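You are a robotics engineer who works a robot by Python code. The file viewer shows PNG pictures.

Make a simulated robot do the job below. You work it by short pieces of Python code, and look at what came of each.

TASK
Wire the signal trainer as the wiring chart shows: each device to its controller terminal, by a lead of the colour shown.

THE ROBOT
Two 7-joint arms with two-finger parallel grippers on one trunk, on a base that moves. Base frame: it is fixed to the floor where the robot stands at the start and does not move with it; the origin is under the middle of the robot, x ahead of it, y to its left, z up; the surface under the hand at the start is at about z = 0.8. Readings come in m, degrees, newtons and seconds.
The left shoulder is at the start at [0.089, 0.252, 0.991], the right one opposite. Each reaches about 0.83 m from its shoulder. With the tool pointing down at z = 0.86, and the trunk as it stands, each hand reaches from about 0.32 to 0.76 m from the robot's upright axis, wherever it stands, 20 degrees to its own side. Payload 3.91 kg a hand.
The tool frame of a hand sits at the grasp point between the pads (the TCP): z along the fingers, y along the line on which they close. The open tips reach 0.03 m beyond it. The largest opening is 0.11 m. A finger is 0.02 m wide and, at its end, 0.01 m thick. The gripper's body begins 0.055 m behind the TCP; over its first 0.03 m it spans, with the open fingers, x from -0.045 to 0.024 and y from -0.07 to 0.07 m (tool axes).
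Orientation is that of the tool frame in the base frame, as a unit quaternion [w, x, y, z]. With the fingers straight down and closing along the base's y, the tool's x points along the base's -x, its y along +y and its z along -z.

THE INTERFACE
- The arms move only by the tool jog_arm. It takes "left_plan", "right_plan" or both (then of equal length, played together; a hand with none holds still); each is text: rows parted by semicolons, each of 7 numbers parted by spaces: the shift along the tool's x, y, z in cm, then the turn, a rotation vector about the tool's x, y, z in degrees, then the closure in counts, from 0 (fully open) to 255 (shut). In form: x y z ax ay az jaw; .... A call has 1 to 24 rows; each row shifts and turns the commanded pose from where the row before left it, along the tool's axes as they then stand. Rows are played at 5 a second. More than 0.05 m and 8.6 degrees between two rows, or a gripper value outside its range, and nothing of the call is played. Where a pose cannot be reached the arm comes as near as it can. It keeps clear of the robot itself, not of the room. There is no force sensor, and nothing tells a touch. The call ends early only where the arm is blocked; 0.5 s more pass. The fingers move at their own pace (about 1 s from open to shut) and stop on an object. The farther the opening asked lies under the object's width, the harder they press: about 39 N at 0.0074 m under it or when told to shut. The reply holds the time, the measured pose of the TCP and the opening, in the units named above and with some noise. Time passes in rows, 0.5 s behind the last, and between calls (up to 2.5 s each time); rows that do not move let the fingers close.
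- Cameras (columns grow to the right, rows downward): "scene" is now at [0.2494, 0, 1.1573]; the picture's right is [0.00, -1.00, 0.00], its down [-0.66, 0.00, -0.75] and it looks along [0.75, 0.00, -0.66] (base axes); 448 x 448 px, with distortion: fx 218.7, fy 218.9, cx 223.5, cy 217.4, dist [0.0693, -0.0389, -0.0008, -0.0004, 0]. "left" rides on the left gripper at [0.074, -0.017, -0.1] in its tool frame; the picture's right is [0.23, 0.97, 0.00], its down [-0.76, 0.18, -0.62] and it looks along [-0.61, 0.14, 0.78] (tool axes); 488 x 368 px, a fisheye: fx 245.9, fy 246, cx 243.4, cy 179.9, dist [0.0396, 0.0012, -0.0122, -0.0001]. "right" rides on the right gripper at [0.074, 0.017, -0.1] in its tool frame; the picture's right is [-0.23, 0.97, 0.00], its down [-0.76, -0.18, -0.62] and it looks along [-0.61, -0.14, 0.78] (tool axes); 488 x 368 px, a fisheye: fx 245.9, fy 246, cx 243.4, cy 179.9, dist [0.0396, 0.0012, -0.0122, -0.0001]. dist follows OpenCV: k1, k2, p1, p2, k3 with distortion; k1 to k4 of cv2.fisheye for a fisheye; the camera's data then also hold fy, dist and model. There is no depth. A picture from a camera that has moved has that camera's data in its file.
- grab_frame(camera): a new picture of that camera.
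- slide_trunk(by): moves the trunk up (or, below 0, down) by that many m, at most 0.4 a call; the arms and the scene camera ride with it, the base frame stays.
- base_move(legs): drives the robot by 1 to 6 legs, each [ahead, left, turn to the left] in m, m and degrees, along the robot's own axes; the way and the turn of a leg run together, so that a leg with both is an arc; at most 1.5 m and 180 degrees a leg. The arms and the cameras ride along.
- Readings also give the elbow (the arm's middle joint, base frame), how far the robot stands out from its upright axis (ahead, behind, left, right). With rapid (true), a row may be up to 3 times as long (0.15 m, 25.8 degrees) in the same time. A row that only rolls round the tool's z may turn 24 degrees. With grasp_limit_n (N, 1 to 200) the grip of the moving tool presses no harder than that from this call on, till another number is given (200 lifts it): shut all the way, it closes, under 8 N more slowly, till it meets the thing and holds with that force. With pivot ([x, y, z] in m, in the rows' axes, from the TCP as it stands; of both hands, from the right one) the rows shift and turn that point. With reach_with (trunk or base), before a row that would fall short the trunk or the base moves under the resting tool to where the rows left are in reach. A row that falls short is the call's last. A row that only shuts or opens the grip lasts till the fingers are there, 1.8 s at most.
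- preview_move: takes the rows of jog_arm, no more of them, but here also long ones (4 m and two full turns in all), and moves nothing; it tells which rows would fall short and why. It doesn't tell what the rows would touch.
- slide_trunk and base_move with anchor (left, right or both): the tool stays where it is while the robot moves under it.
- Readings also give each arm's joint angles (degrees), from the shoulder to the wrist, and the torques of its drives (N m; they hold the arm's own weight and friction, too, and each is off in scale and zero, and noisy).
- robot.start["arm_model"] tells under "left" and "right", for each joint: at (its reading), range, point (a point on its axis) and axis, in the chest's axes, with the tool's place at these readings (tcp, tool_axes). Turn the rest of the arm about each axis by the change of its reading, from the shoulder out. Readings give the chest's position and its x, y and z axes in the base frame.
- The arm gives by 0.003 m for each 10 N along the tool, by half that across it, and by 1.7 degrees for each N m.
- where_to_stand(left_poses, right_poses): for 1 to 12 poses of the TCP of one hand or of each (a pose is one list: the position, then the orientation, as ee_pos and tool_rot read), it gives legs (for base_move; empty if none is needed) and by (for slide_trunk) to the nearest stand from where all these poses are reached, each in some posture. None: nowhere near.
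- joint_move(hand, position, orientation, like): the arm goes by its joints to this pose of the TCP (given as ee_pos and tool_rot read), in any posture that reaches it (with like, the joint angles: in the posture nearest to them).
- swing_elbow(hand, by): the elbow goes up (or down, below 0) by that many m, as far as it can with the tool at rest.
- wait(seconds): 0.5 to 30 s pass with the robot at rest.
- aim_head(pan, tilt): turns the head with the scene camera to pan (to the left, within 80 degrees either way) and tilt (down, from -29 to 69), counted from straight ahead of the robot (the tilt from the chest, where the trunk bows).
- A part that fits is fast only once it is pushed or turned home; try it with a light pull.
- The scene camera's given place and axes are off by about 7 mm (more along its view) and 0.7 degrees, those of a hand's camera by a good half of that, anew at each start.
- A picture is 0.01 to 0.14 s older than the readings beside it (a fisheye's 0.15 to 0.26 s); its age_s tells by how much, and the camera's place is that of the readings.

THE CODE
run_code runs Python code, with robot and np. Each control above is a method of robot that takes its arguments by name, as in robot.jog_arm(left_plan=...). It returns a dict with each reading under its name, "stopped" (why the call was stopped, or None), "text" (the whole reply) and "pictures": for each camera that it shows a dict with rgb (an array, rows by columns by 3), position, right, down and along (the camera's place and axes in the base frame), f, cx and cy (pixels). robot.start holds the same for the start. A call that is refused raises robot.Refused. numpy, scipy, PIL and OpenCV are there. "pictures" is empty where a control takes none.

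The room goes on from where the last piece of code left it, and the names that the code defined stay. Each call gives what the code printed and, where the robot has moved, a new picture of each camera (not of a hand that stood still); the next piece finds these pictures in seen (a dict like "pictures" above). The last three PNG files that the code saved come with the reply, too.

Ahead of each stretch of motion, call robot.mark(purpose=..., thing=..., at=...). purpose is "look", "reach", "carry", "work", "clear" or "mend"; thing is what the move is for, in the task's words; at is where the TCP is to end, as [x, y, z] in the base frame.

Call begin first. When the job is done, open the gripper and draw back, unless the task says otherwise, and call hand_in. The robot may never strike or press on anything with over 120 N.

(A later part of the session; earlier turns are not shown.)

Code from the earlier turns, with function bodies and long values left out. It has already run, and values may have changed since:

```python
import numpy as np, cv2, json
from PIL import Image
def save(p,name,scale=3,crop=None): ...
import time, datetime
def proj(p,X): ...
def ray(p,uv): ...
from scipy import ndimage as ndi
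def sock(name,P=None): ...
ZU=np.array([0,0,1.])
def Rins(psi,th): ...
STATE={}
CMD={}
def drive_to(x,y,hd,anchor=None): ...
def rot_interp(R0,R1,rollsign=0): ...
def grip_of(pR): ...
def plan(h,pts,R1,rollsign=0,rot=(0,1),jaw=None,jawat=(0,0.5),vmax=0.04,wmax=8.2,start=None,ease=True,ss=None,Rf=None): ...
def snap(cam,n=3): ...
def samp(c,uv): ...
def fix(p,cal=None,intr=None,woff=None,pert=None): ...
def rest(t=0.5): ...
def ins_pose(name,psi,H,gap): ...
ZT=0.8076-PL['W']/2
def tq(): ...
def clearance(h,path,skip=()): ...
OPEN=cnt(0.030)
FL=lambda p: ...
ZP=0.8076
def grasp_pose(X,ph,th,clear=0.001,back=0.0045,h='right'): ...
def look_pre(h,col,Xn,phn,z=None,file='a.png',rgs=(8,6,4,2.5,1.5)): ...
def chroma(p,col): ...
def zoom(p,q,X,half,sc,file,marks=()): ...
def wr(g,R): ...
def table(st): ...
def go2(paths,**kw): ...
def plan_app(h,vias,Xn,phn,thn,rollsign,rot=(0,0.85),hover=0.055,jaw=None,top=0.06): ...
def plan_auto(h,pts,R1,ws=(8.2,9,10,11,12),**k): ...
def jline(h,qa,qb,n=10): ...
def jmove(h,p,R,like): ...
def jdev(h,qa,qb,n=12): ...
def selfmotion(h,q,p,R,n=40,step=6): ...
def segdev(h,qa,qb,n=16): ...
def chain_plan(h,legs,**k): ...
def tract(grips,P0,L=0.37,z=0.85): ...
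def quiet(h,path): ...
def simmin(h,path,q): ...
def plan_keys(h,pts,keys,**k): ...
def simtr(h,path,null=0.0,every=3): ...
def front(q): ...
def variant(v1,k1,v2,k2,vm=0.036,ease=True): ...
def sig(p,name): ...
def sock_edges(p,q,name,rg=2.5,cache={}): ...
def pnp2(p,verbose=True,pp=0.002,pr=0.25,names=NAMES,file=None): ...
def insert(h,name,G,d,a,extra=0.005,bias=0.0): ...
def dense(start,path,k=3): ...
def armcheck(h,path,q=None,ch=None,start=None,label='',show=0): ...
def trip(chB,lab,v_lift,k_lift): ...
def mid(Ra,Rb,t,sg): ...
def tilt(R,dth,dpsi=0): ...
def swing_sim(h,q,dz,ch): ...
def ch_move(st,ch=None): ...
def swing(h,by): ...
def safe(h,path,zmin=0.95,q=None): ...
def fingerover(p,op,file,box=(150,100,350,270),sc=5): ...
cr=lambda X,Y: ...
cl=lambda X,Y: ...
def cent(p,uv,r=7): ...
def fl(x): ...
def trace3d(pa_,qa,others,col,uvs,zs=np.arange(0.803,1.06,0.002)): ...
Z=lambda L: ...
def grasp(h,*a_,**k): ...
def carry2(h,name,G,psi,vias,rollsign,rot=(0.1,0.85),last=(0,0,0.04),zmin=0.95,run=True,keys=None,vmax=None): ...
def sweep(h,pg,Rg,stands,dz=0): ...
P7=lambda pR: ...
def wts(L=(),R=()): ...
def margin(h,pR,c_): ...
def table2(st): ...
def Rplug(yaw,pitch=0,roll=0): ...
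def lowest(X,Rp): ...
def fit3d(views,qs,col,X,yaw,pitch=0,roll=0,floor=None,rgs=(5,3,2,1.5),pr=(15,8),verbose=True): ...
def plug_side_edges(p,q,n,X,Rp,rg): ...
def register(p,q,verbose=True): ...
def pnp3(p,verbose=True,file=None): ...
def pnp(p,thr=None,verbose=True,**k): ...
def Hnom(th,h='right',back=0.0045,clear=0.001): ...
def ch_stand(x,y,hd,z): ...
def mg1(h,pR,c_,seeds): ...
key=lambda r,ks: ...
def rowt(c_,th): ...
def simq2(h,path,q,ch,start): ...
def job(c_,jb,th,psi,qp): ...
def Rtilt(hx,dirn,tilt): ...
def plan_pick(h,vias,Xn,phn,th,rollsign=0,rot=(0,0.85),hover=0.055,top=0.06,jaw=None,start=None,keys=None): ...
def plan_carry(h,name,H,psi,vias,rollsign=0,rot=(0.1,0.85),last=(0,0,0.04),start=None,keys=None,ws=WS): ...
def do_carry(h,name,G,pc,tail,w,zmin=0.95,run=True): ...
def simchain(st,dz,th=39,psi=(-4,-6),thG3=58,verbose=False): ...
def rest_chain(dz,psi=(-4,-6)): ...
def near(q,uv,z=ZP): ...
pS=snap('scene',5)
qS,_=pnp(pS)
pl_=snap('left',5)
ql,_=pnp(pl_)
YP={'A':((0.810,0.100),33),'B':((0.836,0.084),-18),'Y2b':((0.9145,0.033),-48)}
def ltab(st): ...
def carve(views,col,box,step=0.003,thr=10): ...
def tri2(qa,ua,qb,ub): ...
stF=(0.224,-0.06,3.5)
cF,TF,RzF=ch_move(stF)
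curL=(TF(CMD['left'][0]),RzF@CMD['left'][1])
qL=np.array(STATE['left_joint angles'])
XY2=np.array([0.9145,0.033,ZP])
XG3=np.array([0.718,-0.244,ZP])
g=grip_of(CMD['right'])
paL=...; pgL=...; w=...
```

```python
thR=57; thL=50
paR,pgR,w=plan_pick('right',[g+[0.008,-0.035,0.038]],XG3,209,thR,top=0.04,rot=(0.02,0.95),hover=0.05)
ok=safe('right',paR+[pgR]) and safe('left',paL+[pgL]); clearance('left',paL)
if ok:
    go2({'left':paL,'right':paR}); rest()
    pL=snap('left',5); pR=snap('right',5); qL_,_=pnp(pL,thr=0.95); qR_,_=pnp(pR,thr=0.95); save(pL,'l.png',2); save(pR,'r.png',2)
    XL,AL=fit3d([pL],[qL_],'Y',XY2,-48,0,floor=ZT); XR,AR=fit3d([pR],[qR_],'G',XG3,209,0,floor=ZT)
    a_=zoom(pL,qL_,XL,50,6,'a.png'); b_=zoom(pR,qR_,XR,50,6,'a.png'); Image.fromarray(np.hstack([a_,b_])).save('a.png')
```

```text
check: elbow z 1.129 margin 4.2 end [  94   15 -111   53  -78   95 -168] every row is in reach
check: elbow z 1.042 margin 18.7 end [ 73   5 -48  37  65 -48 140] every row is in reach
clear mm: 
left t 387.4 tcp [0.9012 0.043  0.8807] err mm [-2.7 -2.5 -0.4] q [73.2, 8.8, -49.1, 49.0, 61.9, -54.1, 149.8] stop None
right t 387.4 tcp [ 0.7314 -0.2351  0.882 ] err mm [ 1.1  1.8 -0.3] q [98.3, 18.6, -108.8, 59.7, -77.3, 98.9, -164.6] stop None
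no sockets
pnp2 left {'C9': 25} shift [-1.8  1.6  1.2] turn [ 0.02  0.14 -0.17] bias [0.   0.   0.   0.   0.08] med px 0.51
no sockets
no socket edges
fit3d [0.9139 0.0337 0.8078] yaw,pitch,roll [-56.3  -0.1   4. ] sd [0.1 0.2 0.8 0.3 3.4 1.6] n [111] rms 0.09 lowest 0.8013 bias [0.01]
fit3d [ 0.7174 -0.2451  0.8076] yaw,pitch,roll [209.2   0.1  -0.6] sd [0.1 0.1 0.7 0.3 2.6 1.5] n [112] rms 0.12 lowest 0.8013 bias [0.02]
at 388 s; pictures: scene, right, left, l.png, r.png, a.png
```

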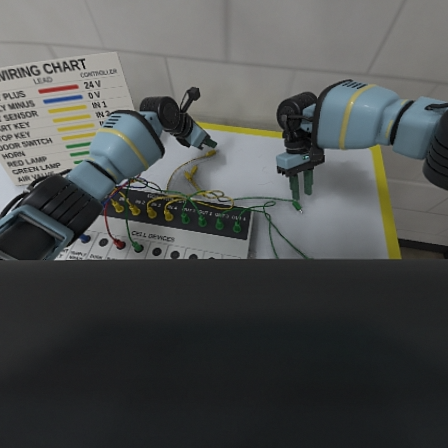

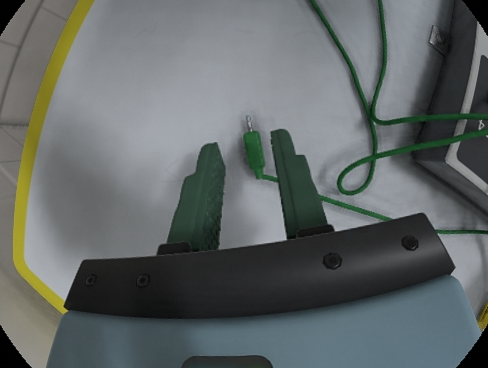

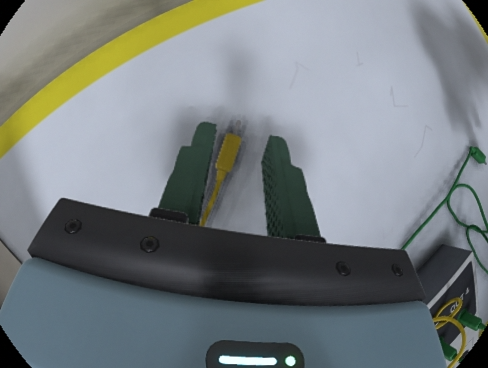

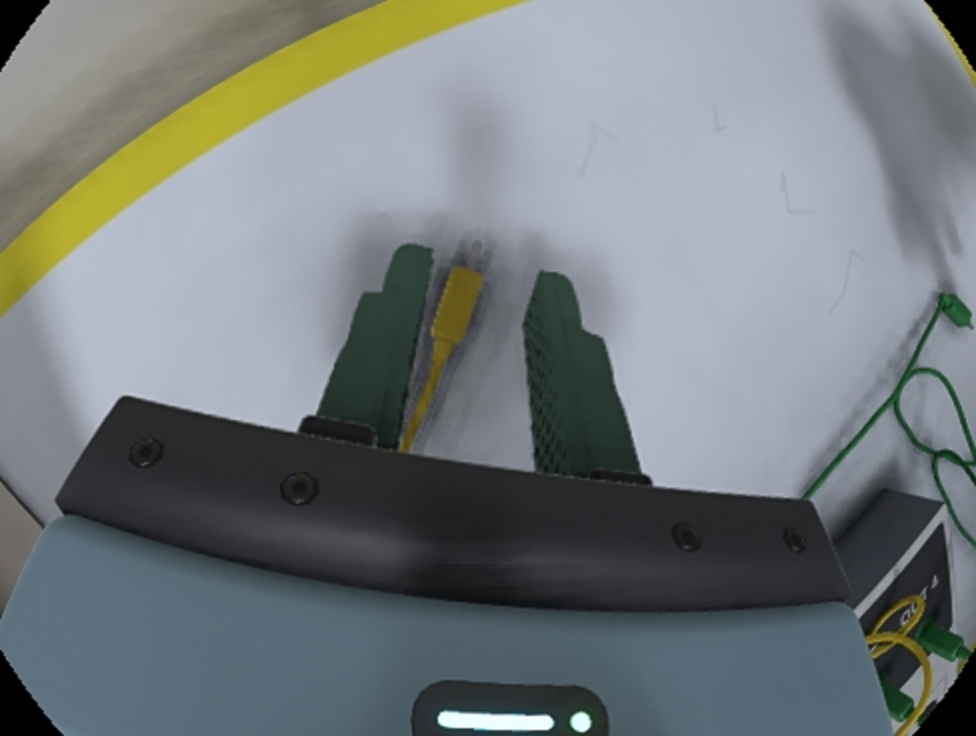

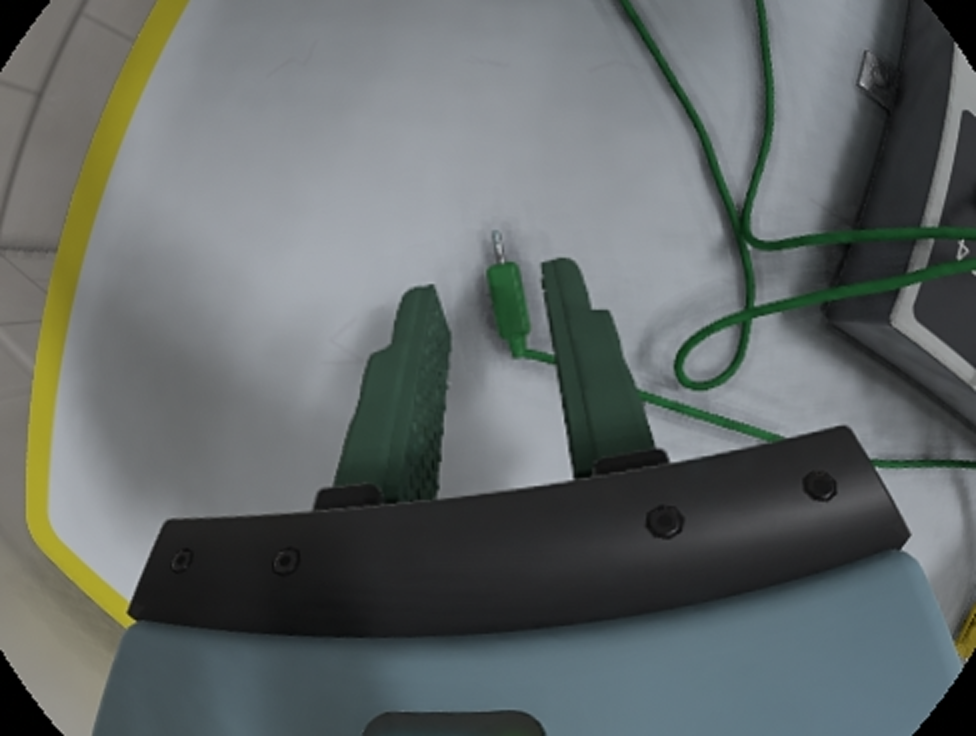

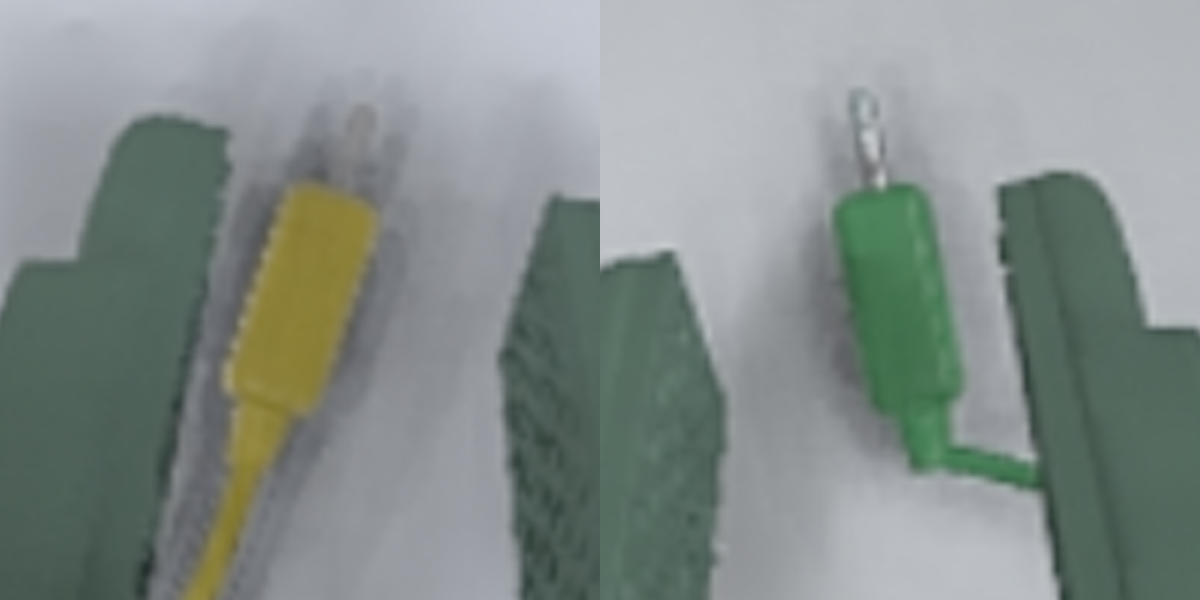

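```python
_pnp_old=pnp
def pnp(p,thr=None,verbose=True,**k):
    q,ob=_pnp_old(p,thr=thr,verbose=verbose,**k)
    if thr is not None and len(ob)<2: return fix(p),{}
    return q,ob
p,q,X,a=look_pre('left','Y',XL*[1,1,0]+[0,0,ZP],-56.3)
for th_ in (46,48,50):
    pg=grasp_pose(X,a,th_,h='left'); armcheck('left',[(pg[0]+ZU*0.022,pg[1],OPEN),(*pg,OPEN)],label=str(th_))
thL=48; pg=grasp_pose(X,a,thL,h='left')
if safe('left',[(pg[0]+ZU*0.022,pg[1],OPEN),(*pg,OPEN)]):
    robot.mark(purpose='reach',thing='free plug of the yellow lead in IN 1',at=FL(pg[0]))
    GL=grasp('left','Y',p,q,X,a,thL,clear=0.0005,back=0.005)
    if GL: save(GL['p'],'l.png',2); print(GL['c0']*1e3,GL['H'][0]*1e3,GL['th'])
```

```text
no sockets
pnp2 left {'C9': 25} shift [-1.8  1.6  1.2] turn [ 0.02  0.14 -0.17] bias [0.   0.   0.   0.   0.08] med px 0.49
plug [0.9162 0.0323 0.8076] -56.3 rms 0.2 n 111 | free z [0.9159 0.0328 0.8102] 0.17
46 left rows 2 err 0.0 max q2 7.0 min elbow z 1.05 margins [ 94  24 100  21  87  63  34] end [ 76   1 -43  23  77 -50 116]
48 left rows 2 err 0.0 max q2 7.0 min elbow z 1.05 margins [93 23 99 19 88 62 34] end [ 77   0 -43  21  76 -50 117]
50 left rows 2 err 0.0 max q2 6.0 min elbow z 1.05 margins [92 22 99 16 89 61 33] end [ 78  -1 -44  18  75 -51 117]
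check: elbow z 1.052 margin 19.2 end [ 77   0 -43  21  76 -50 117] every row is in reach
clear mm: finger-table 0@0, body-table 40@0
t 389.8 tcp [0.9075 0.0463 0.8311] err mm [-2.2 -1.4  1.3] deg [-0.  -0.3  0.3] open 0.0298 q [77.2, -0.3, -43.9, 20.5, 76.6, -49.9, 116.7] stop None
no sockets
no socket edges
plug in tool (along,across,up mm): by height [ 17.5  -1.3 -25.6] by size [ 17.1  -1.2 -24.2] rms 0.19 0.14 th 47.7 yaw 0.3
finger tip above the support mm 2.2
behind face 4.7, above support 2.5, across -1.2 mm
t 391.1 tcp [0.9078 0.0466 0.8316] err mm [-1.9 -1.1  1.8] deg [-0.  -0.3  0.3] open 0.0119 q [77.3, -0.2, -44.2, 20.5, 76.8, -49.9, 116.7] stop None
no sockets
no socket edges
no sockets
no socket edges
hand rose mm 0.04 opening 0.0119
in hand: along, across, up, yaw [-0.01 -0.32  0.02  0.28] n 93 rms 0.28
[-3.7567  0.5    29.7102] [-3.7516  0.5    29.6894] 47.74618603245912
at 392 s; pictures: scene, left, a.png, l.png
```

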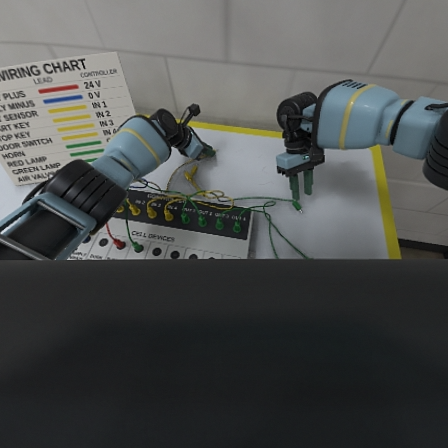

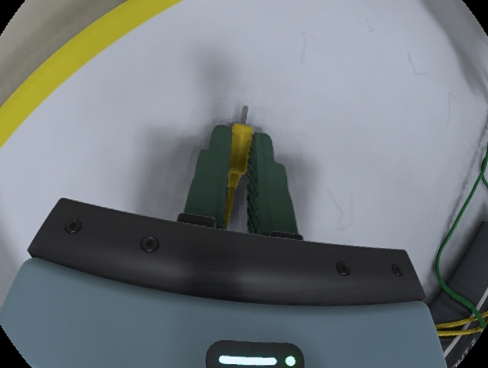

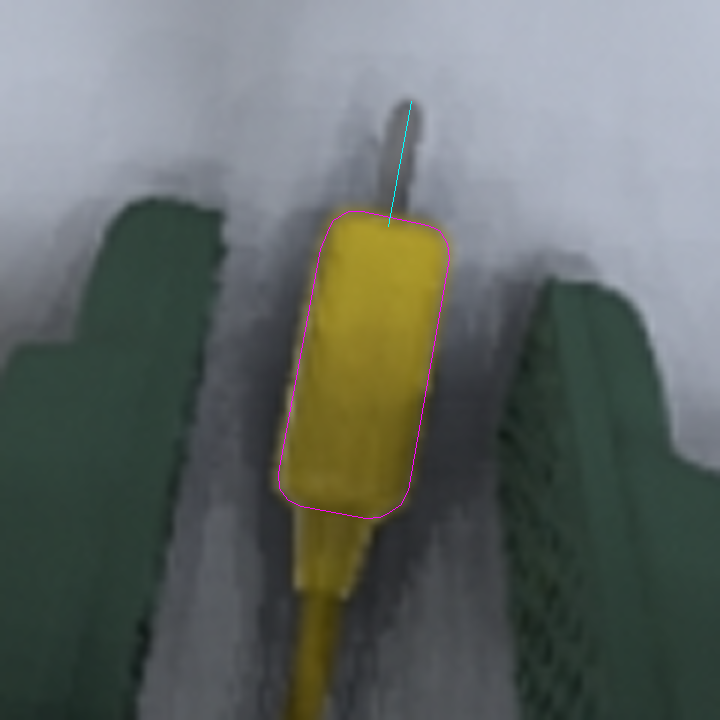

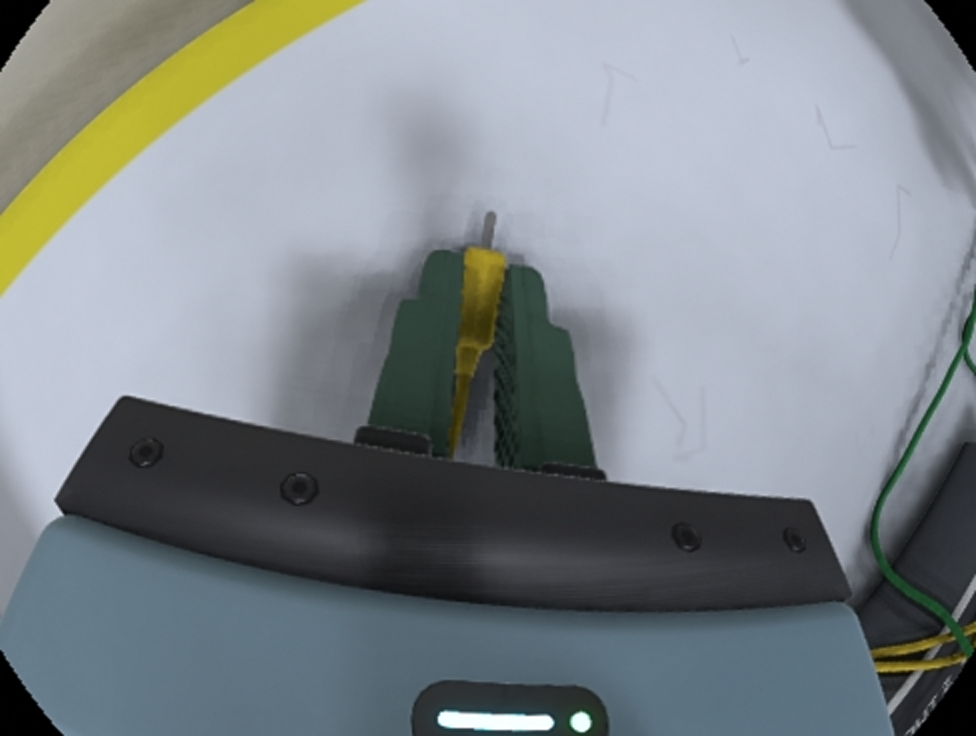

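```python
p,q,X,a=look_pre('right','G',XR*[1,1,0]+[0,0,ZP],209.2)
pg=grasp_pose(X,a,thR)
if safe('right',[(pg[0]+ZU*0.022,pg[1],OPEN),(*pg,OPEN)]):
    robot.mark(purpose='reach',thing='free plug of the green lead in OUT 1',at=FL(pg[0]))
    GR=grasp('right','G',p,q,X,a,thR,clear=0.0005,back=0.005)
    if GR: save(GR['p'],'r.png',2); print(GR['c0']*1e3,GR['H'][0]*1e3,GR['th'])
```

```text
no sockets
no socket edges
plug [ 0.7174 -0.245   0.8076] 209.2 rms 0.11 n 111 | free z [ 0.7174 -0.245   0.8075] 0.11
check: elbow z 1.129 margin 4.1 end [  93   16 -110   53  -79   95 -168] every row is in reach
clear mm: finger-table 0@0
t 392.9 tcp [ 0.7279 -0.2372  0.8313] err mm [-0.3  0.4 -0.2] deg [ 0.  -0.1  0. ] open 0.0298 q [93.0, 15.9, -109.8, 53.5, -79.6, 95.4, -167.8] stop None
no sockets
no socket edges
plug in tool (along,across,up mm): by height [ 12.5   0.4 -23.9] by size [ 12.5   0.5 -24.3] rms 0.17 0.17 th 56.9 yaw 0.2
finger tip above the support mm 0.6
behind face 2.7, above support -0.1, across 0.4 mm
t 393.9 tcp [ 0.7278 -0.2371  0.8312] err mm [-0.4  0.5 -0.3] deg [ 0.1 -0.1 -0.1] open 0.0115 q [93.1, 15.9, -109.9, 53.6, -79.6, 95.3, -167.8] stop None
no sockets
no socket edges
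no sockets
no socket edges
hand rose mm 0.0 opening 0.0115
in hand: along, across, up, yaw [-0.05  0.2   0.   -0.01] n 46 rms 0.25
[-2.4349 -0.25   26.6108] [-2.4723 -0.25   26.5842] 56.92592641083384
at 394 s; pictures: scene, right, a.png, r.png
```

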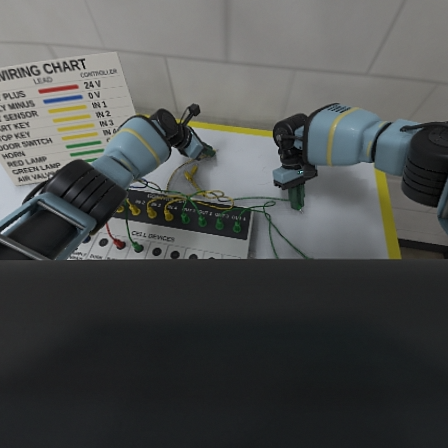

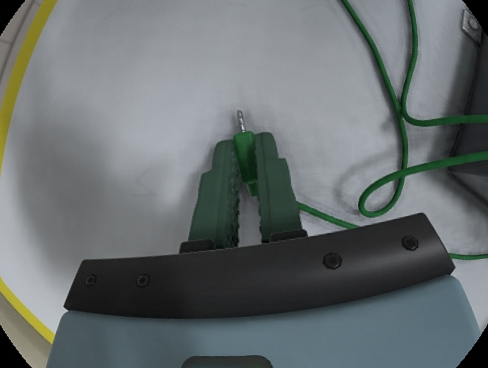

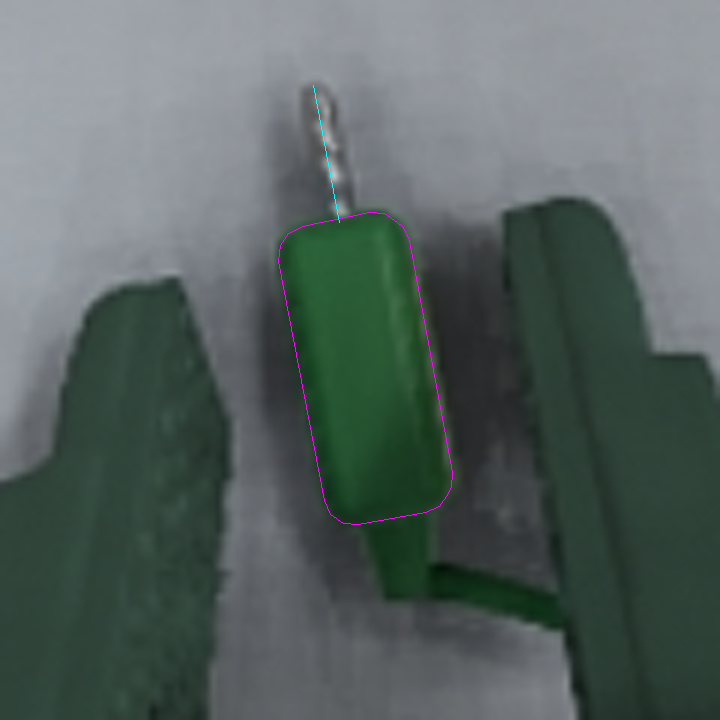

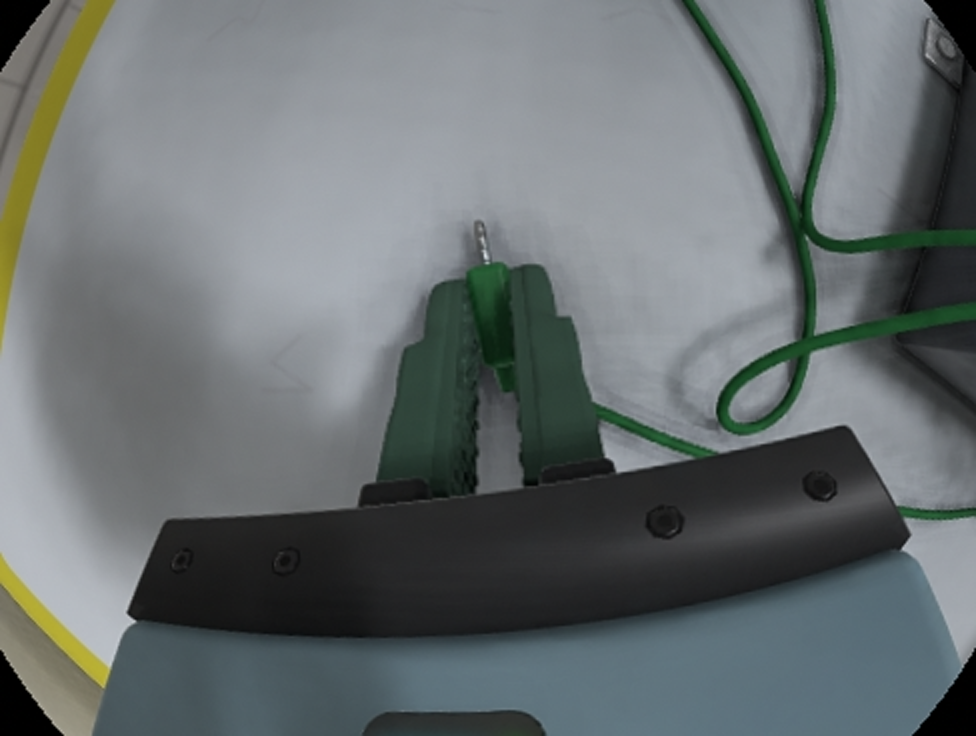

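```python
gL=grip_of(CMD['left']); gR=grip_of(CMD['right'])
upL=[(a,b,255) for a,b,c in plan('left',[gL+[-0.008,0.01,0.05],(0.85,0.09,1.0)],None)]; upR=[(a,b,255) for a,b,c in plan('right',[gR+[0,0.004,0.05],(0.715,-0.215,0.96)],None)]
qL1=armcheck('left',upL); qR1=armcheck('right',upR)
class Sim:
    def __init__(s,h,q,cur,c_): s.h=h; s.q=np.array(q); s.cur=cur; s.c=c_; s.out=[]
    def run(s,nm,path,v=False):
        s.q,m,j,lo=simq2(s.h,path,s.q,s.c,s.cur); s.cur=path[-1][:2]; s.out.append('%s %.0f(j%d z%.2f)'%(nm,m,j,lo))
        if v: print('     ',nm,len(path),s.q.round())
    @property
    def g(s): return grip_of(s.cur)
def leftchain(st,psi5=0,psi7=5,psi2=-15,thB=54,first='D7',v=False):
    c_,T,Rz=ch_move(st); s=Sim('left',qL1,(T(upL[-1][0]),Rz@upL[-1][1]),c_)
    pc,tail,w=plan_carry('left','D5',GL['H'],psi5,[(0.62,0.115,1.0)],rollsign=1,start=s.cur,rot=(0,0.85),last=(-0.003,0,0.05)); s.run('D5',pc+tail,v)
    for k,tg in (('B',first),('A','D2' if first=='D7' else 'D7')):
        pa,pg_,w=plan_pick('left',[s.g+[0.0,0,0.05],(0.62,(s.g[1]+0.1)/2,1.02)],np.array([*YP[k][0],ZP]),YP[k][1],thB,rollsign=-1,start=s.cur,rot=(0.08,0.88),top=0.09); s.run(k,pa+[pg_],v)
        pc,tail,w=plan_carry('left',tg,Hnom(thB,'left'),psi7 if tg=='D7' else psi2,[s.g+[-0.01,0,0.1],(0.74,0.1,1.01),(0.62,(sock(tg)[1]*2+0.1)/3,1.01)],rollsign=1,start=s.cur,rot=(0.15,0.88),last=(-0.003,0,0.05)); s.run(tg,pc+tail,v)
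    return ' '.join(s.out)
def rightchain(st,psi8=-5,psi6=0,psi9=-5,v=False,rs=0):
    c_,T,Rz=ch_move(st); s=Sim('right',qR1,(T(upR[-1][0]),Rz@upR[-1][1]),c_)
    pc,tail,w=plan_carry('right','D8',GR['H'],psi8,[(0.56,-0.09,0.97)],start=s.cur,rot=(0,0.9),last=(-0.003,0,0.04)); s.run('D8',pc+tail,v)
    pa,pg_,w=plan_pick('right',[s.g+[-0.005,-0.04,0.035]],np.array([0.5426,-0.2737,ZP]),241.6,44,start=s.cur,rot=(0.04,0.9),top=0.04); s.run('G2a',pa+[pg_],v)
    pc,tail,w=plan_carry('right','D6',Hnom(44),psi6,[s.g+[0,0,0.06],(0.52,-0.08,0.98)],start=s.cur,rot=(0.1,0.85),last=(-0.003,0,0.06)); s.run('D6',pc+tail,v)
    pa,pg_,w=plan_pick('right',[s.g+[-0.01,-0.01,0.06],(0.47,-0.06,0.96)],np.array([0.4445,-0.2325,ZP]),208.5,42,start=s.cur,rot=(0.1,0.9),top=0.04); s.run('G1b',pa+[pg_],v)
    pc,tail,w=plan_carry('right','D9',Hnom(42),psi9,[s.g+[0.005,0.005,0.05],(0.49,-0.13,0.92)],start=s.cur,rot=(0.1,0.9),last=(-0.003,0,0.03)); s.run('D9',pc+tail,v)
    return ' '.join(s.out)
print(leftchain((0.125,-0.04,3),v=True)); print(rightchain((0.125,-0.04,3),v=True))
for st in [(0.125,-0.04,3),(0.11,-0.02,0),(0.12,-0.01,4),(0.10,-0.05,-2)]:
    print(st); print('  L',leftchain(st)); print('  L',leftchain(st,first='D2')); print('  R',rightchain(st))
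```

```text
left rows 7 err 0.0 max q2 28.0 min elbow z 1.05 margins [93 24 99 22 88 43 16] end [ 75  28 -45  81  72 -72 156]
 right rows 5 err 0.0 max q2 20.0 min elbow z 1.13 margins [63 40 37 53 85  7  5] end [ 107   19 -105   67  -72  108 -158]
      D5 22 [ 71.  45. -96. 140.   1. -93.  93.]
      B 24 [ 65.  -8. -11.  41.   8. -54. 170.]
      D7 25 [  60.   22.  -93.  130.  -13. -110.   90.]
      A 25 [ 70. -23.  45.  43. -74. -56. 172.]
      D2 26 [ -6.  48.  -1. 134.  27. -46.  20.]
D5 2(j4 z1.06) B -17(j4 z1.02) D7 0(j7 z0.98) A -238(j2 z0.94) D2 -303(j2 z0.93)
      D8 16 [ 104.  -13. -129.  116. -142.  107.  -30.]
      G2a 19 [ 100.   16. -128.   79.  -85.   95. -172.]
      D6 20 [ 109.  -18. -120.  103. -131.   89.  -45.]
      G1b 17 [  92.   26. -115.   87.  -74.   97. -144.]
      D9 17 [ 104.    4. -120.  127. -140.  100.  -40.]
D8 8(j6 z1.17) G2a -14(j7 z1.16) D6 -11(j7 z1.17) G1b 6(j2 z1.12) D9 15(j6 z1.13)
(0.125, -0.04, 3)
  L D5 2(j4 z1.06) B -17(j4 z1.02) D7 0(j7 z0.98) A -238(j2 z0.94) D2 -303(j2 z0.93)
  L D5 2(j4 z1.06) B -17(j4 z1.02) D2 0(j7 z0.98) A -238(j2 z0.97) D7 -304(j2 z0.92)
  R D8 8(j6 z1.17) G2a -14(j7 z1.16) D6 -11(j7 z1.17) G1b 6(j2 z1.12) D9 15(j6 z1.13)
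(0.11, -0.02, 0)
  L D5 3(j4 z1.06) B -11(j4 z1.02) D7 0(j7 z0.97) A -225(j2 z0.93) D2 -304(j2 z0.93)
  L D5 3(j4 z1.06) B -11(j4 z1.02) D2 0(j7 z0.98) A -224(j2 z0.96) D7 -301(j2 z0.91)
  R D8 10(j6 z1.17) G2a -35(j7 z1.15) D6 -32(j7 z1.16) G1b 8(j6 z1.11) D9 12(j6 z1.12)
(0.12, -0.01, 4)
  L D5 5(j4 z1.06) B -12(j7 z1.04) D7 0(j7 z0.97) A -250(j2 z0.94) D2 -336(j2 z0.94)
  L D5 5(j4 z1.06) B -12(j7 z1.04) D2 0(j7 z0.97) A -249(j2 z0.96) D7 -334(j2 z0.93)
  R D8 5(j6 z1.16) G2a -19(j7 z1.17) D6 -16(j7 z1.18) G1b 12(j2 z1.13) D9 12(j4 z1.14)
(0.1, -0.05, -2)
  L D5 2(j4 z1.06) B -20(j4 z1.02) D7 0(j7 z0.99) A -195(j2 z0.95) D2 -271(j2 z0.92)
  L D5 2(j4 z1.06) B -20(j4 z1.02) D2 0(j7 z0.99) A -195(j2 z0.98) D7 -267(j2 z0.90)
  R D8 8(j2 z1.17) G2a -45(j7 z1.14) D6 -42(j7 z1.15) G1b 5(j6 z1.10) D9 9(j6 z1.11)
at 394 s; pictures: none, as the robot has not moved
```

```python
def leftchain(st,psi5=0,psi7=5,psi2=-15,thB=54,first='D7',v=False,dz=0):
    c_,T,Rz=ch_move(st); s=Sim('left',qL1,(T(upL[-1][0]),Rz@upL[-1][1]),c_)
    if dz: s.q=swing_sim('left',s.q,dz,c_)
    pc,tail,w=plan_carry('left','D5',GL['H'],psi5,[(0.62,0.115,0.99)],rollsign=1,start=s.cur,rot=(0,0.95),last=(-0.003,0,0.04)); s.run('D5',pc+tail,v)
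    for k,tg in (('B',first),('A','D2' if first=='D7' else 'D7')):
        pa,pg_,w=plan_pick('left',[s.g+[0.0,0,0.05],(0.62,(s.g[1]+0.1)/2,1.0)],np.array([*YP[k][0],ZP]),YP[k][1],thB,rollsign=1,start=s.cur,rot=(0.02,0.88),top=0.09); s.run(k,pa+[pg_],v)
        pc,tail,w=plan_carry('left',tg,Hnom(thB,'left'),psi7 if tg=='D7' else psi2,[s.g+[-0.01,0,0.1],(0.74,0.1,1.0),(0.62,(sock(tg)[1]*2+0.1)/3,1.0)],rollsign=-1,start=s.cur,rot=(0.15,0.96),last=(-0.003,0,0.04)); s.run(tg,pc+tail,v)
    return ' '.join(s.out)
print(leftchain((0.125,-0.04,3),v=True))
for st in [(0.125,-0.04,3),(0.13,-0.02,5),(0.11,-0.02,0),(0.14,-0.05,8)]:
  for dz in (0,0.08):
    print(st,dz); print('  L',leftchain(st,dz=dz)); print('  L',leftchain(st,first='D2',dz=dz))
```

```text
D5 21 [ 70.  45. -95. 140.   1. -93.  92.]
      B 24 [  93.    6. -115.   41.   84.  -28. -154.]
      D7 25 [  68.   21. -100.  130.   -7. -111.   99.]
      A 24 [  92.   -6. -117.   33.   62.  -57.  -89.]
      D2 24 [  73.   82. -100.  134.  -10.  -39.   87.]
D5 3(j4 z1.05) B -15(j4 z1.07) D7 4(j6 z1.01) A -22(j6 z1.02) D2 6(j4 z1.13)
(0.125, -0.04, 3) 0
  L D5 3(j4 z1.05) B -15(j4 z1.07) D7 4(j6 z1.01) A -22(j6 z1.02) D2 6(j4 z1.13)
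  L D5 3(j4 z1.05) B -15(j4 z1.07) D2 7(j4 z1.14) A 1(j4 z1.11) D7 1(j6 z1.01)
(0.125, -0.04, 3) 0.08
  L D5 3(j4 z1.13) B -16(j3 z1.14) D7 0(j3 z1.09) A 1(j6 z1.10) D2 6(j4 z1.15)
  L D5 3(j4 z1.13) B -16(j3 z1.14) D2 0(j3 z1.16) A 1(j4 z1.13) D7 4(j6 z1.09)
(0.13, -0.02, 5) 0
  L D5 4(j4 z1.06) B 0(j4 z1.07) D7 3(j6 z1.03) A -16(j6 z1.04) D2 6(j4 z1.13)
  L D5 4(j4 z1.06) B 0(j4 z1.07) D2 7(j4 z1.13) A 1(j4 z1.10) D7 2(j6 z1.03)
(0.13, -0.02, 5) 0.08
  L D5 4(j4 z1.14) B -9(j3 z1.13) D7 0(j3 z1.10) A 3(j6 z1.11) D2 6(j4 z1.14)
  L D5 4(j4 z1.14) B -9(j3 z1.13) D2 0(j3 z1.15) A 1(j4 z1.11) D7 5(j6 z1.10)
(0.11, -0.02, 0) 0
  L D5 4(j4 z1.05) B -4(j4 z1.07) D7 3(j6 z1.02) A -22(j6 z1.02) D2 5(j4 z1.13)
  L D5 4(j4 z1.05) B -4(j4 z1.07) D2 6(j4 z1.14) A 0(j4 z1.11) D7 1(j6 z1.02)
(0.11, -0.02, 0) 0.08
  L D5 4(j4 z1.13) B -4(j3 z1.14) D7 0(j3 z1.10) A 3(j6 z1.12) D2 5(j4 z1.14)
  L D5 4(j4 z1.13) B -4(j3 z1.14) D2 0(j3 z1.16) A 0(j4 z1.12) D7 5(j6 z1.10)
(0.14, -0.05, 8) 0
  L D5 4(j4 z1.06) B -11(j4 z1.07) D7 5(j6 z1.02) A -11(j6 z1.03) D2 8(j4 z1.13)
  L D5 4(j4 z1.06) B -11(j4 z1.07) D2 9(j4 z1.13) A 3(j4 z1.11) D7 4(j6 z1.02)
(0.14, -0.05, 8) 0.08
  L D5 4(j4 z1.14) B -13(j3 z1.13) D7 0(j3 z1.09) A 3(j6 z1.10) D2 8(j4 z1.14)
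  L D5 4(j4 z1.14) B -13(j3 z1.13) D2 0(j3 z1.15) A 3(j4 z1.12) D7 6(j6 z1.09)
at 394 s; pictures: none, as the robot has not moved
```

```python
def Lpick(cur,xy,ph,th,jaw=None):
    g=grip_of(cur); hx0=np.degrees(np.arctan2(cur[1][1,0],cur[1][0,0]))%360; dh=ph-hx0
    return plan_pick('left',[g+[0.002,0,0.045],(0.60,g[1]*0.7+0.03,0.985),(0.72,0.1,0.985)],np.array([*xy,ZP]),ph,th,start=cur,rot=(0.0,1.0),top=0.05,hover=0.05,jaw=jaw,
        keys=[(0.2,Rtilt(hx0+dh*0.12,hx0-180,28),0),(0.5,Rtilt(hx0+dh*0.55,0,22),0),(0.8,Rtilt(hx0+dh*0.95,ph,24),0)])
def Lcarry(cur,tg,H,psi,vias,dh):
    hx1=180+psi; s_=sock(tg)
    return plan_carry('left',tg,H,psi,vias,start=cur,rot=(0.0,0.97),last=(0.0,0,0.045),keys=[(0.25,Rtilt(hx1-dh*0.9,0,24),0),(0.55,Rtilt(hx1-dh*0.45,0,22),0),(0.8,Rtilt(hx1-dh*0.08,psi,30),0)])
def leftchain(st,psi5=15,psi7=15,psi2=-8,thB=54,first='D7',v=False,dz=0):
    c_,T,Rz=ch_move(st); s=Sim('left',qL1,(T(upL[-1][0]),Rz@upL[-1][1]),c_)
    if dz: s.q=swing_sim('left',s.q,dz,c_)
    pc,tail,w=plan_carry('left','D5',GL['H'],psi5,[(0.6,0.12,0.985)],start=s.cur,rot=(0,0.97),last=(0,0,0.045),keys=[(0.4,Rtilt(245,-10,26),0),(0.72,Rtilt(200,psi5,28),0)]); s.run('D5',pc+tail,v)
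    for k,tg in (('B',first),('A','D2' if first=='D7' else 'D7')):
        pa,pg_,w=Lpick(s.cur,*YP[k],thB); s.run(k,pa+[pg_],v); psi=psi7 if tg=='D7' else psi2
        pc,tail,w=Lcarry(s.cur,tg,Hnom(thB,'left'),psi,[s.g+[-0.015,0,0.09],(0.73,0.1,1.0),(0.60,(sock(tg)[1]*3+0.1)/4,0.99)],180+psi-YP[k][1]); s.run(tg,pc+tail,v)
    return ' '.join(s.out)
print(leftchain((0.125,-0.02,3),v=True))
for st in [(0.125,-0.04,3),(0.125,0.0,2),(0.11,0.03,-3),(0.13,0.04,0)]:
  for dz in (0,0.04):
    print(st,dz); print('  L',leftchain(st,dz=dz)); print('  L',leftchain(st,first='D2',dz=dz))
```

```text
D5 21 [  82.   29. -106.  134.   12. -110.  115.]
      B 25 [  89.    5. -104.   38.   74.  -33. -154.]
      D7 25 [  88.    5. -115.  122.   20. -115.  130.]
      A 23 [  91.  -10. -118.   27.   65.  -56.  -92.]
      D2 25 [  77.   75. -106.  138.  -11.  -55.   93.]
D5 5(j6 z1.07) B 5(j6 z1.09) D7 -13(j6 z1.08) A -5(j6 z1.11) D2 6(j4 z1.13)
(0.125, -0.04, 3) 0
  L D5 7(j6 z1.07) B 5(j4 z1.09) D7 -16(j6 z1.07) A -8(j6 z1.10) D2 7(j4 z1.14)
  L D5 7(j6 z1.07) B 5(j4 z1.09) D2 7(j4 z1.12) A 3(j4 z1.11) D7 -14(j6 z1.08)
(0.125, -0.04, 3) 0.04
  L D5 9(j4 z1.11) B 5(j4 z1.12) D7 0(j6 z1.12) A 2(j6 z1.12) D2 7(j4 z1.14)
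  L D5 9(j4 z1.11) B 5(j4 z1.12) D2 7(j4 z1.13) A 3(j4 z1.12) D7 1(j6 z1.13)
(0.125, 0.0, 2) 0
  L D5 3(j6 z1.07) B 4(j6 z1.10) D7 -13(j6 z1.09) A -4(j6 z1.11) D2 5(j4 z1.13)
  L D5 3(j6 z1.07) B 4(j6 z1.10) D2 5(j4 z1.12) A 1(j4 z1.11) D7 -8(j6 z1.10)
(0.125, 0.0, 2) 0.04
  L D5 6(j6 z1.11) B 8(j6 z1.12) D7 1(j6 z1.13) A 3(j6 z1.11) D2 5(j4 z1.14)
  L D5 6(j6 z1.11) B 8(j6 z1.12) D2 5(j4 z1.13) A 1(j4 z1.11) D7 4(j6 z1.14)
(0.11, 0.03, -3) 0
  L D5 1(j6 z1.07) B 1(j6 z1.10) D7 -14(j6 z1.09) A -4(j6 z1.10) D2 3(j4 z1.13)
  L D5 1(j6 z1.07) B 1(j6 z1.10) D2 3(j4 z1.11) A -8(j4 z1.10) D7 -9(j6 z1.10)
(0.11, 0.03, -3) 0.04
  L D5 4(j6 z1.11) B 6(j6 z1.12) D7 1(j6 z1.13) A 3(j6 z1.10) D2 3(j4 z1.13)
  L D5 4(j6 z1.11) B 6(j6 z1.12) D2 3(j4 z1.13) A -8(j4 z1.10) D7 4(j6 z1.13)
(0.13, 0.04, 0) 0
  L D5 0(j6 z1.07) B 1(j6 z1.10) D7 -12(j6 z1.09) A -2(j6 z1.10) D2 2(j4 z1.12)
  L D5 0(j6 z1.07) B 1(j6 z1.10) D2 2(j4 z1.10) A -18(j4 z1.10) D7 -5(j6 z1.11)
(0.13, 0.04, 0) 0.04
  L D5 4(j6 z1.11) B 5(j6 z1.12) D7 2(j6 z1.14) A 4(j6 z1.10) D2 2(j4 z1.13)
  L D5 4(j6 z1.11) B 5(j6 z1.12) D2 2(j4 z1.12) A -18(j4 z1.10) D7 5(j6 z1.14)
at 394 s; pictures: none, as the robot has not moved
```

```python
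t0=time.time()
for st in [(0.15,-0.07,10),(0.135,-0.07,8),(0.14,-0.10,9),(0.11,-0.09,2)]:
    print(st)
    for ps,dz in ((-3,0),(-14,0),(-3,0.03)):
        print('  L',ps,dz,leftchain(st,psi5=ps,psi7=ps,dz=dz,thB=52))
    print('  L D2 first',leftchain(st,psi5=-3,psi7=-8,first='D2',thB=52))
    print('  R',rightchain(st,psi8=3,psi6=3,psi9=0))
print(time.time()-t0)
```

```text
(0.15, -0.07, 10)
  L -3 0 D5 3(j4 z1.07) B 0(j4 z1.10) D7 8(j4 z1.06) A 4(j4 z1.08) D2 10(j4 z1.14)
  L -14 0 D5 3(j4 z1.07) B 0(j4 z1.10) D7 5(j4 z1.05) A 2(j4 z1.07) D2 10(j4 z1.13)
  L -3 0.03 D5 3(j4 z1.09) B 0(j4 z1.11) D7 8(j4 z1.10) A 4(j4 z1.12) D2 10(j4 z1.15)
  L D2 first D5 3(j4 z1.07) B 0(j4 z1.10) D2 10(j4 z1.12) A 7(j4 z1.12) D7 6(j4 z1.07)
  R D8 4(j6 z1.16) G2a 3(j6 z1.17) D6 3(j2 z1.18) G1b 4(j2 z1.13) D9 12(j4 z1.14)
(0.135, -0.07, 8)
  L -3 0 D5 4(j4 z1.07) B 1(j4 z1.10) D7 9(j4 z1.06) A 5(j4 z1.08) D2 11(j4 z1.13)
  L -14 0 D5 4(j4 z1.07) B 2(j4 z1.10) D7 6(j4 z1.05) A 3(j4 z1.07) D2 11(j4 z1.13)
  L -3 0.03 D5 4(j4 z1.09) B 1(j4 z1.11) D7 9(j4 z1.10) A 5(j4 z1.12) D2 11(j4 z1.14)
  L D2 first D5 4(j4 z1.07) B 1(j4 z1.10) D2 11(j4 z1.12) A 8(j4 z1.11) D7 7(j4 z1.07)
  R D8 7(j6 z1.16) G2a 3(j7 z1.17) D6 3(j2 z1.18) G1b 4(j2 z1.13) D9 15(j4 z1.14)
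(0.14, -0.1, 9)
  L -3 0 D5 3(j4 z1.07) B 1(j4 z1.10) D7 6(j4 z1.05) A 2(j4 z1.07) D2 13(j4 z1.13)
  L -14 0 D5 4(j4 z1.07) B 1(j4 z1.10) D7 4(j4 z1.04) A 1(j4 z1.06) D2 13(j4 z1.13)
  L -3 0.03 D5 3(j4 z1.09) B 1(j4 z1.11) D7 6(j4 z1.08) A 2(j4 z1.10) D2 13(j4 z1.14)
  L D2 first D5 3(j4 z1.07) B 1(j4 z1.10) D2 13(j7 z1.12) A 10(j4 z1.11) D7 5(j4 z1.05)
  R D8 7(j2 z1.17) G2a 5(j7 z1.16) D6 -4(j2 z1.17) G1b 1(j2 z1.12) D9 16(j6 z1.13)
(0.11, -0.09, 2)
  L -3 0 D5 3(j4 z1.07) B 1(j4 z1.10) D7 7(j4 z1.05) A 3(j4 z1.06) D2 12(j4 z1.13)
  L -14 0 D5 4(j4 z1.07) B 1(j4 z1.10) D7 5(j4 z1.04) A 1(j4 z1.06) D2 12(j4 z1.13)
  L -3 0.03 D5 3(j4 z1.10) B 1(j4 z1.11) D7 7(j4 z1.08) A 3(j4 z1.10) D2 12(j4 z1.14)
  L D2 first D5 3(j4 z1.07) B 1(j4 z1.10) D2 12(j4 z1.12) A 9(j4 z1.11) D7 5(j4 z1.04)
  R D8 8(j2 z1.16) G2a -22(j7 z1.14) D6 -19(j7 z1.15) G1b 2(j2 z1.10) D9 12(j6 z1.11)
13.530240058898926
at 394 s; pictures: none, as the robot has not moved
```

```python
for st in [(0.135,-0.05,8),(0.125,-0.05,7)]:
    print(st)
    for ps in (8,15): print('  L',ps,leftchain(st,psi5=ps,psi7=-2,thB=52))
    print('  L D2 first',leftchain(st,psi5=12,psi7=-3,first='D2',thB=52))
    print('  R',rightchain(st,psi8=0,psi6=3,psi9=0))
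    c_,T,Rz=ch_move(st); print(grip_of((T(upL[-1][0]),Rz@upL[-1][1])),grip_of((T(upR[-1][0]),Rz@upR[-1][1])))
```

```text
(0.135, -0.05, 8)
  L 8 D5 7(j4 z1.07) B 4(j4 z1.09) D7 11(j4 z1.07) A 8(j4 z1.09) D2 10(j4 z1.13)
  L 15 D5 9(j6 z1.07) B 7(j4 z1.09) D7 11(j4 z1.07) A 8(j4 z1.08) D2 10(j4 z1.13)
  L D2 first D5 8(j4 z1.07) B 6(j4 z1.09) D2 10(j4 z1.12) A 6(j4 z1.11) D7 11(j4 z1.08)
  R D8 5(j6 z1.16) G2a 2(j7 z1.17) D6 3(j7 z1.18) G1b 7(j2 z1.14) D9 12(j4 z1.15)
[0.7437 0.1483 1.    ] [ 0.632 -0.166  0.96 ]
(0.125, -0.05, 7)
  L 8 D5 8(j4 z1.07) B 5(j4 z1.09) D7 12(j4 z1.07) A 8(j2 z1.09) D2 10(j4 z1.13)
  L 15 D5 10(j6 z1.07) B 6(j7 z1.09) D7 12(j4 z1.07) A 8(j2 z1.09) D2 10(j4 z1.12)
  L D2 first D5 9(j4 z1.07) B 6(j7 z1.09) D2 10(j4 z1.12) A 7(j4 z1.10) D7 11(j4 z1.08)
  R D8 7(j6 z1.16) G2a -2(j7 z1.17) D6 0(j7 z1.18) G1b 7(j2 z1.14) D9 14(j4 z1.15)
[0.7371 0.1376 1.    ] [ 0.6199 -0.1746  0.96  ]
at 394 s; pictures: none, as the robot has not moved
```

```python
upR=[(a,b,255) for a,b,c in plan('right',[gR+[0,0.002,0.05],(0.715,-0.235,0.965)],Rins(20,20),rot=(0.15,1.0))]
upL=[(a,b,255) for a,b,c in plan('left',[gL+[-0.008,0.01,0.05],(0.85,0.085,1.0)],Rtilt(285,-35,32),rot=(0.2,1.0),vmax=0.032)]
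print(len(upL),len(upR)); qL1=armcheck('left',upL); qR1=armcheck('right',upR); stK=(0.13,-0.05,7.5)
print(leftchain(stK,psi5=13,psi7=-2,thB=52)); print(rightchain(stK,psi8=0,psi6=3,psi9=0))
if safe('left',upL) and safe('right',upR):
    robot.mark(purpose='carry',thing='yellow plug to PART SENSOR and green plug to HORN',at=FL(ins_pose('D5',13,GL['H'],0.009)[0]))
    go2({'left':upL,'right':upR}); drive_to(*stK); rest()
    pS=snap('scene',5); save(pS,'s.png',4,crop=(100,90,380,265)); pR=snap('right',5); save(pR,'r.png',2)
    for h in ('left','right'): print(h,grip_of(CMD[h]).round(3),STATE[h+'_joint angles'],STATE[h+'_opening'])
```

```text
8 9
 left rows 8 err 0.0 max q2 26.0 min elbow z 1.06 margins [88 24 91 21 88 38 23] end [ 82  26 -56  85  59 -77 149]
 right rows 9 err 0.0 max q2 52.0 min elbow z 1.13 margins [59 40 37 24 54 18  5] end [ 111   52 -103  120 -110   68 -124]
D5 9(j4 z1.08) B 6(j4 z1.10) D7 11(j4 z1.07) A 8(j4 z1.09) D2 10(j4 z1.13)
D8 -9(j6 z1.10) G2a -12(j6 z1.12) D6 2(j7 z1.16) G1b 11(j6 z1.10) D9 9(j6 z1.11)
check: elbow z 1.055 margin 21.1 end [ 82  26 -56  85  59 -77 149] every row is in reach
check: elbow z 1.133 margin 5.0 end [ 111   52 -103  120 -110   68 -124] every row is in reach
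left t 396.8 tcp [0.8373 0.0936 1.025 ] err mm [-0.5  0.1  1.3] q [80.9, 25.8, -54.6, 85.3, 58.3, -77.8, 148.6] stop None
right t 396.8 tcp [ 0.7088 -0.2381  0.9926] err mm [2.8 0.2 1.3] q [110.8, 51.8, -103.1, 119.7, -109.9, 68.1, -123.8] stop None
base [0.1259, -0.0428, 7.2] None
left [0.74  0.139 1.   ] [80.9, 25.8, -54.6, 85.3, 58.3, -77.8, 148.6] 0.0119
right [ 0.627 -0.19   0.965] [110.9, 51.7, -103.1, 119.6, -109.6, 68.3, -123.9] 0.0115
at 399 s; pictures: scene, right, left, s.png, r.png
```

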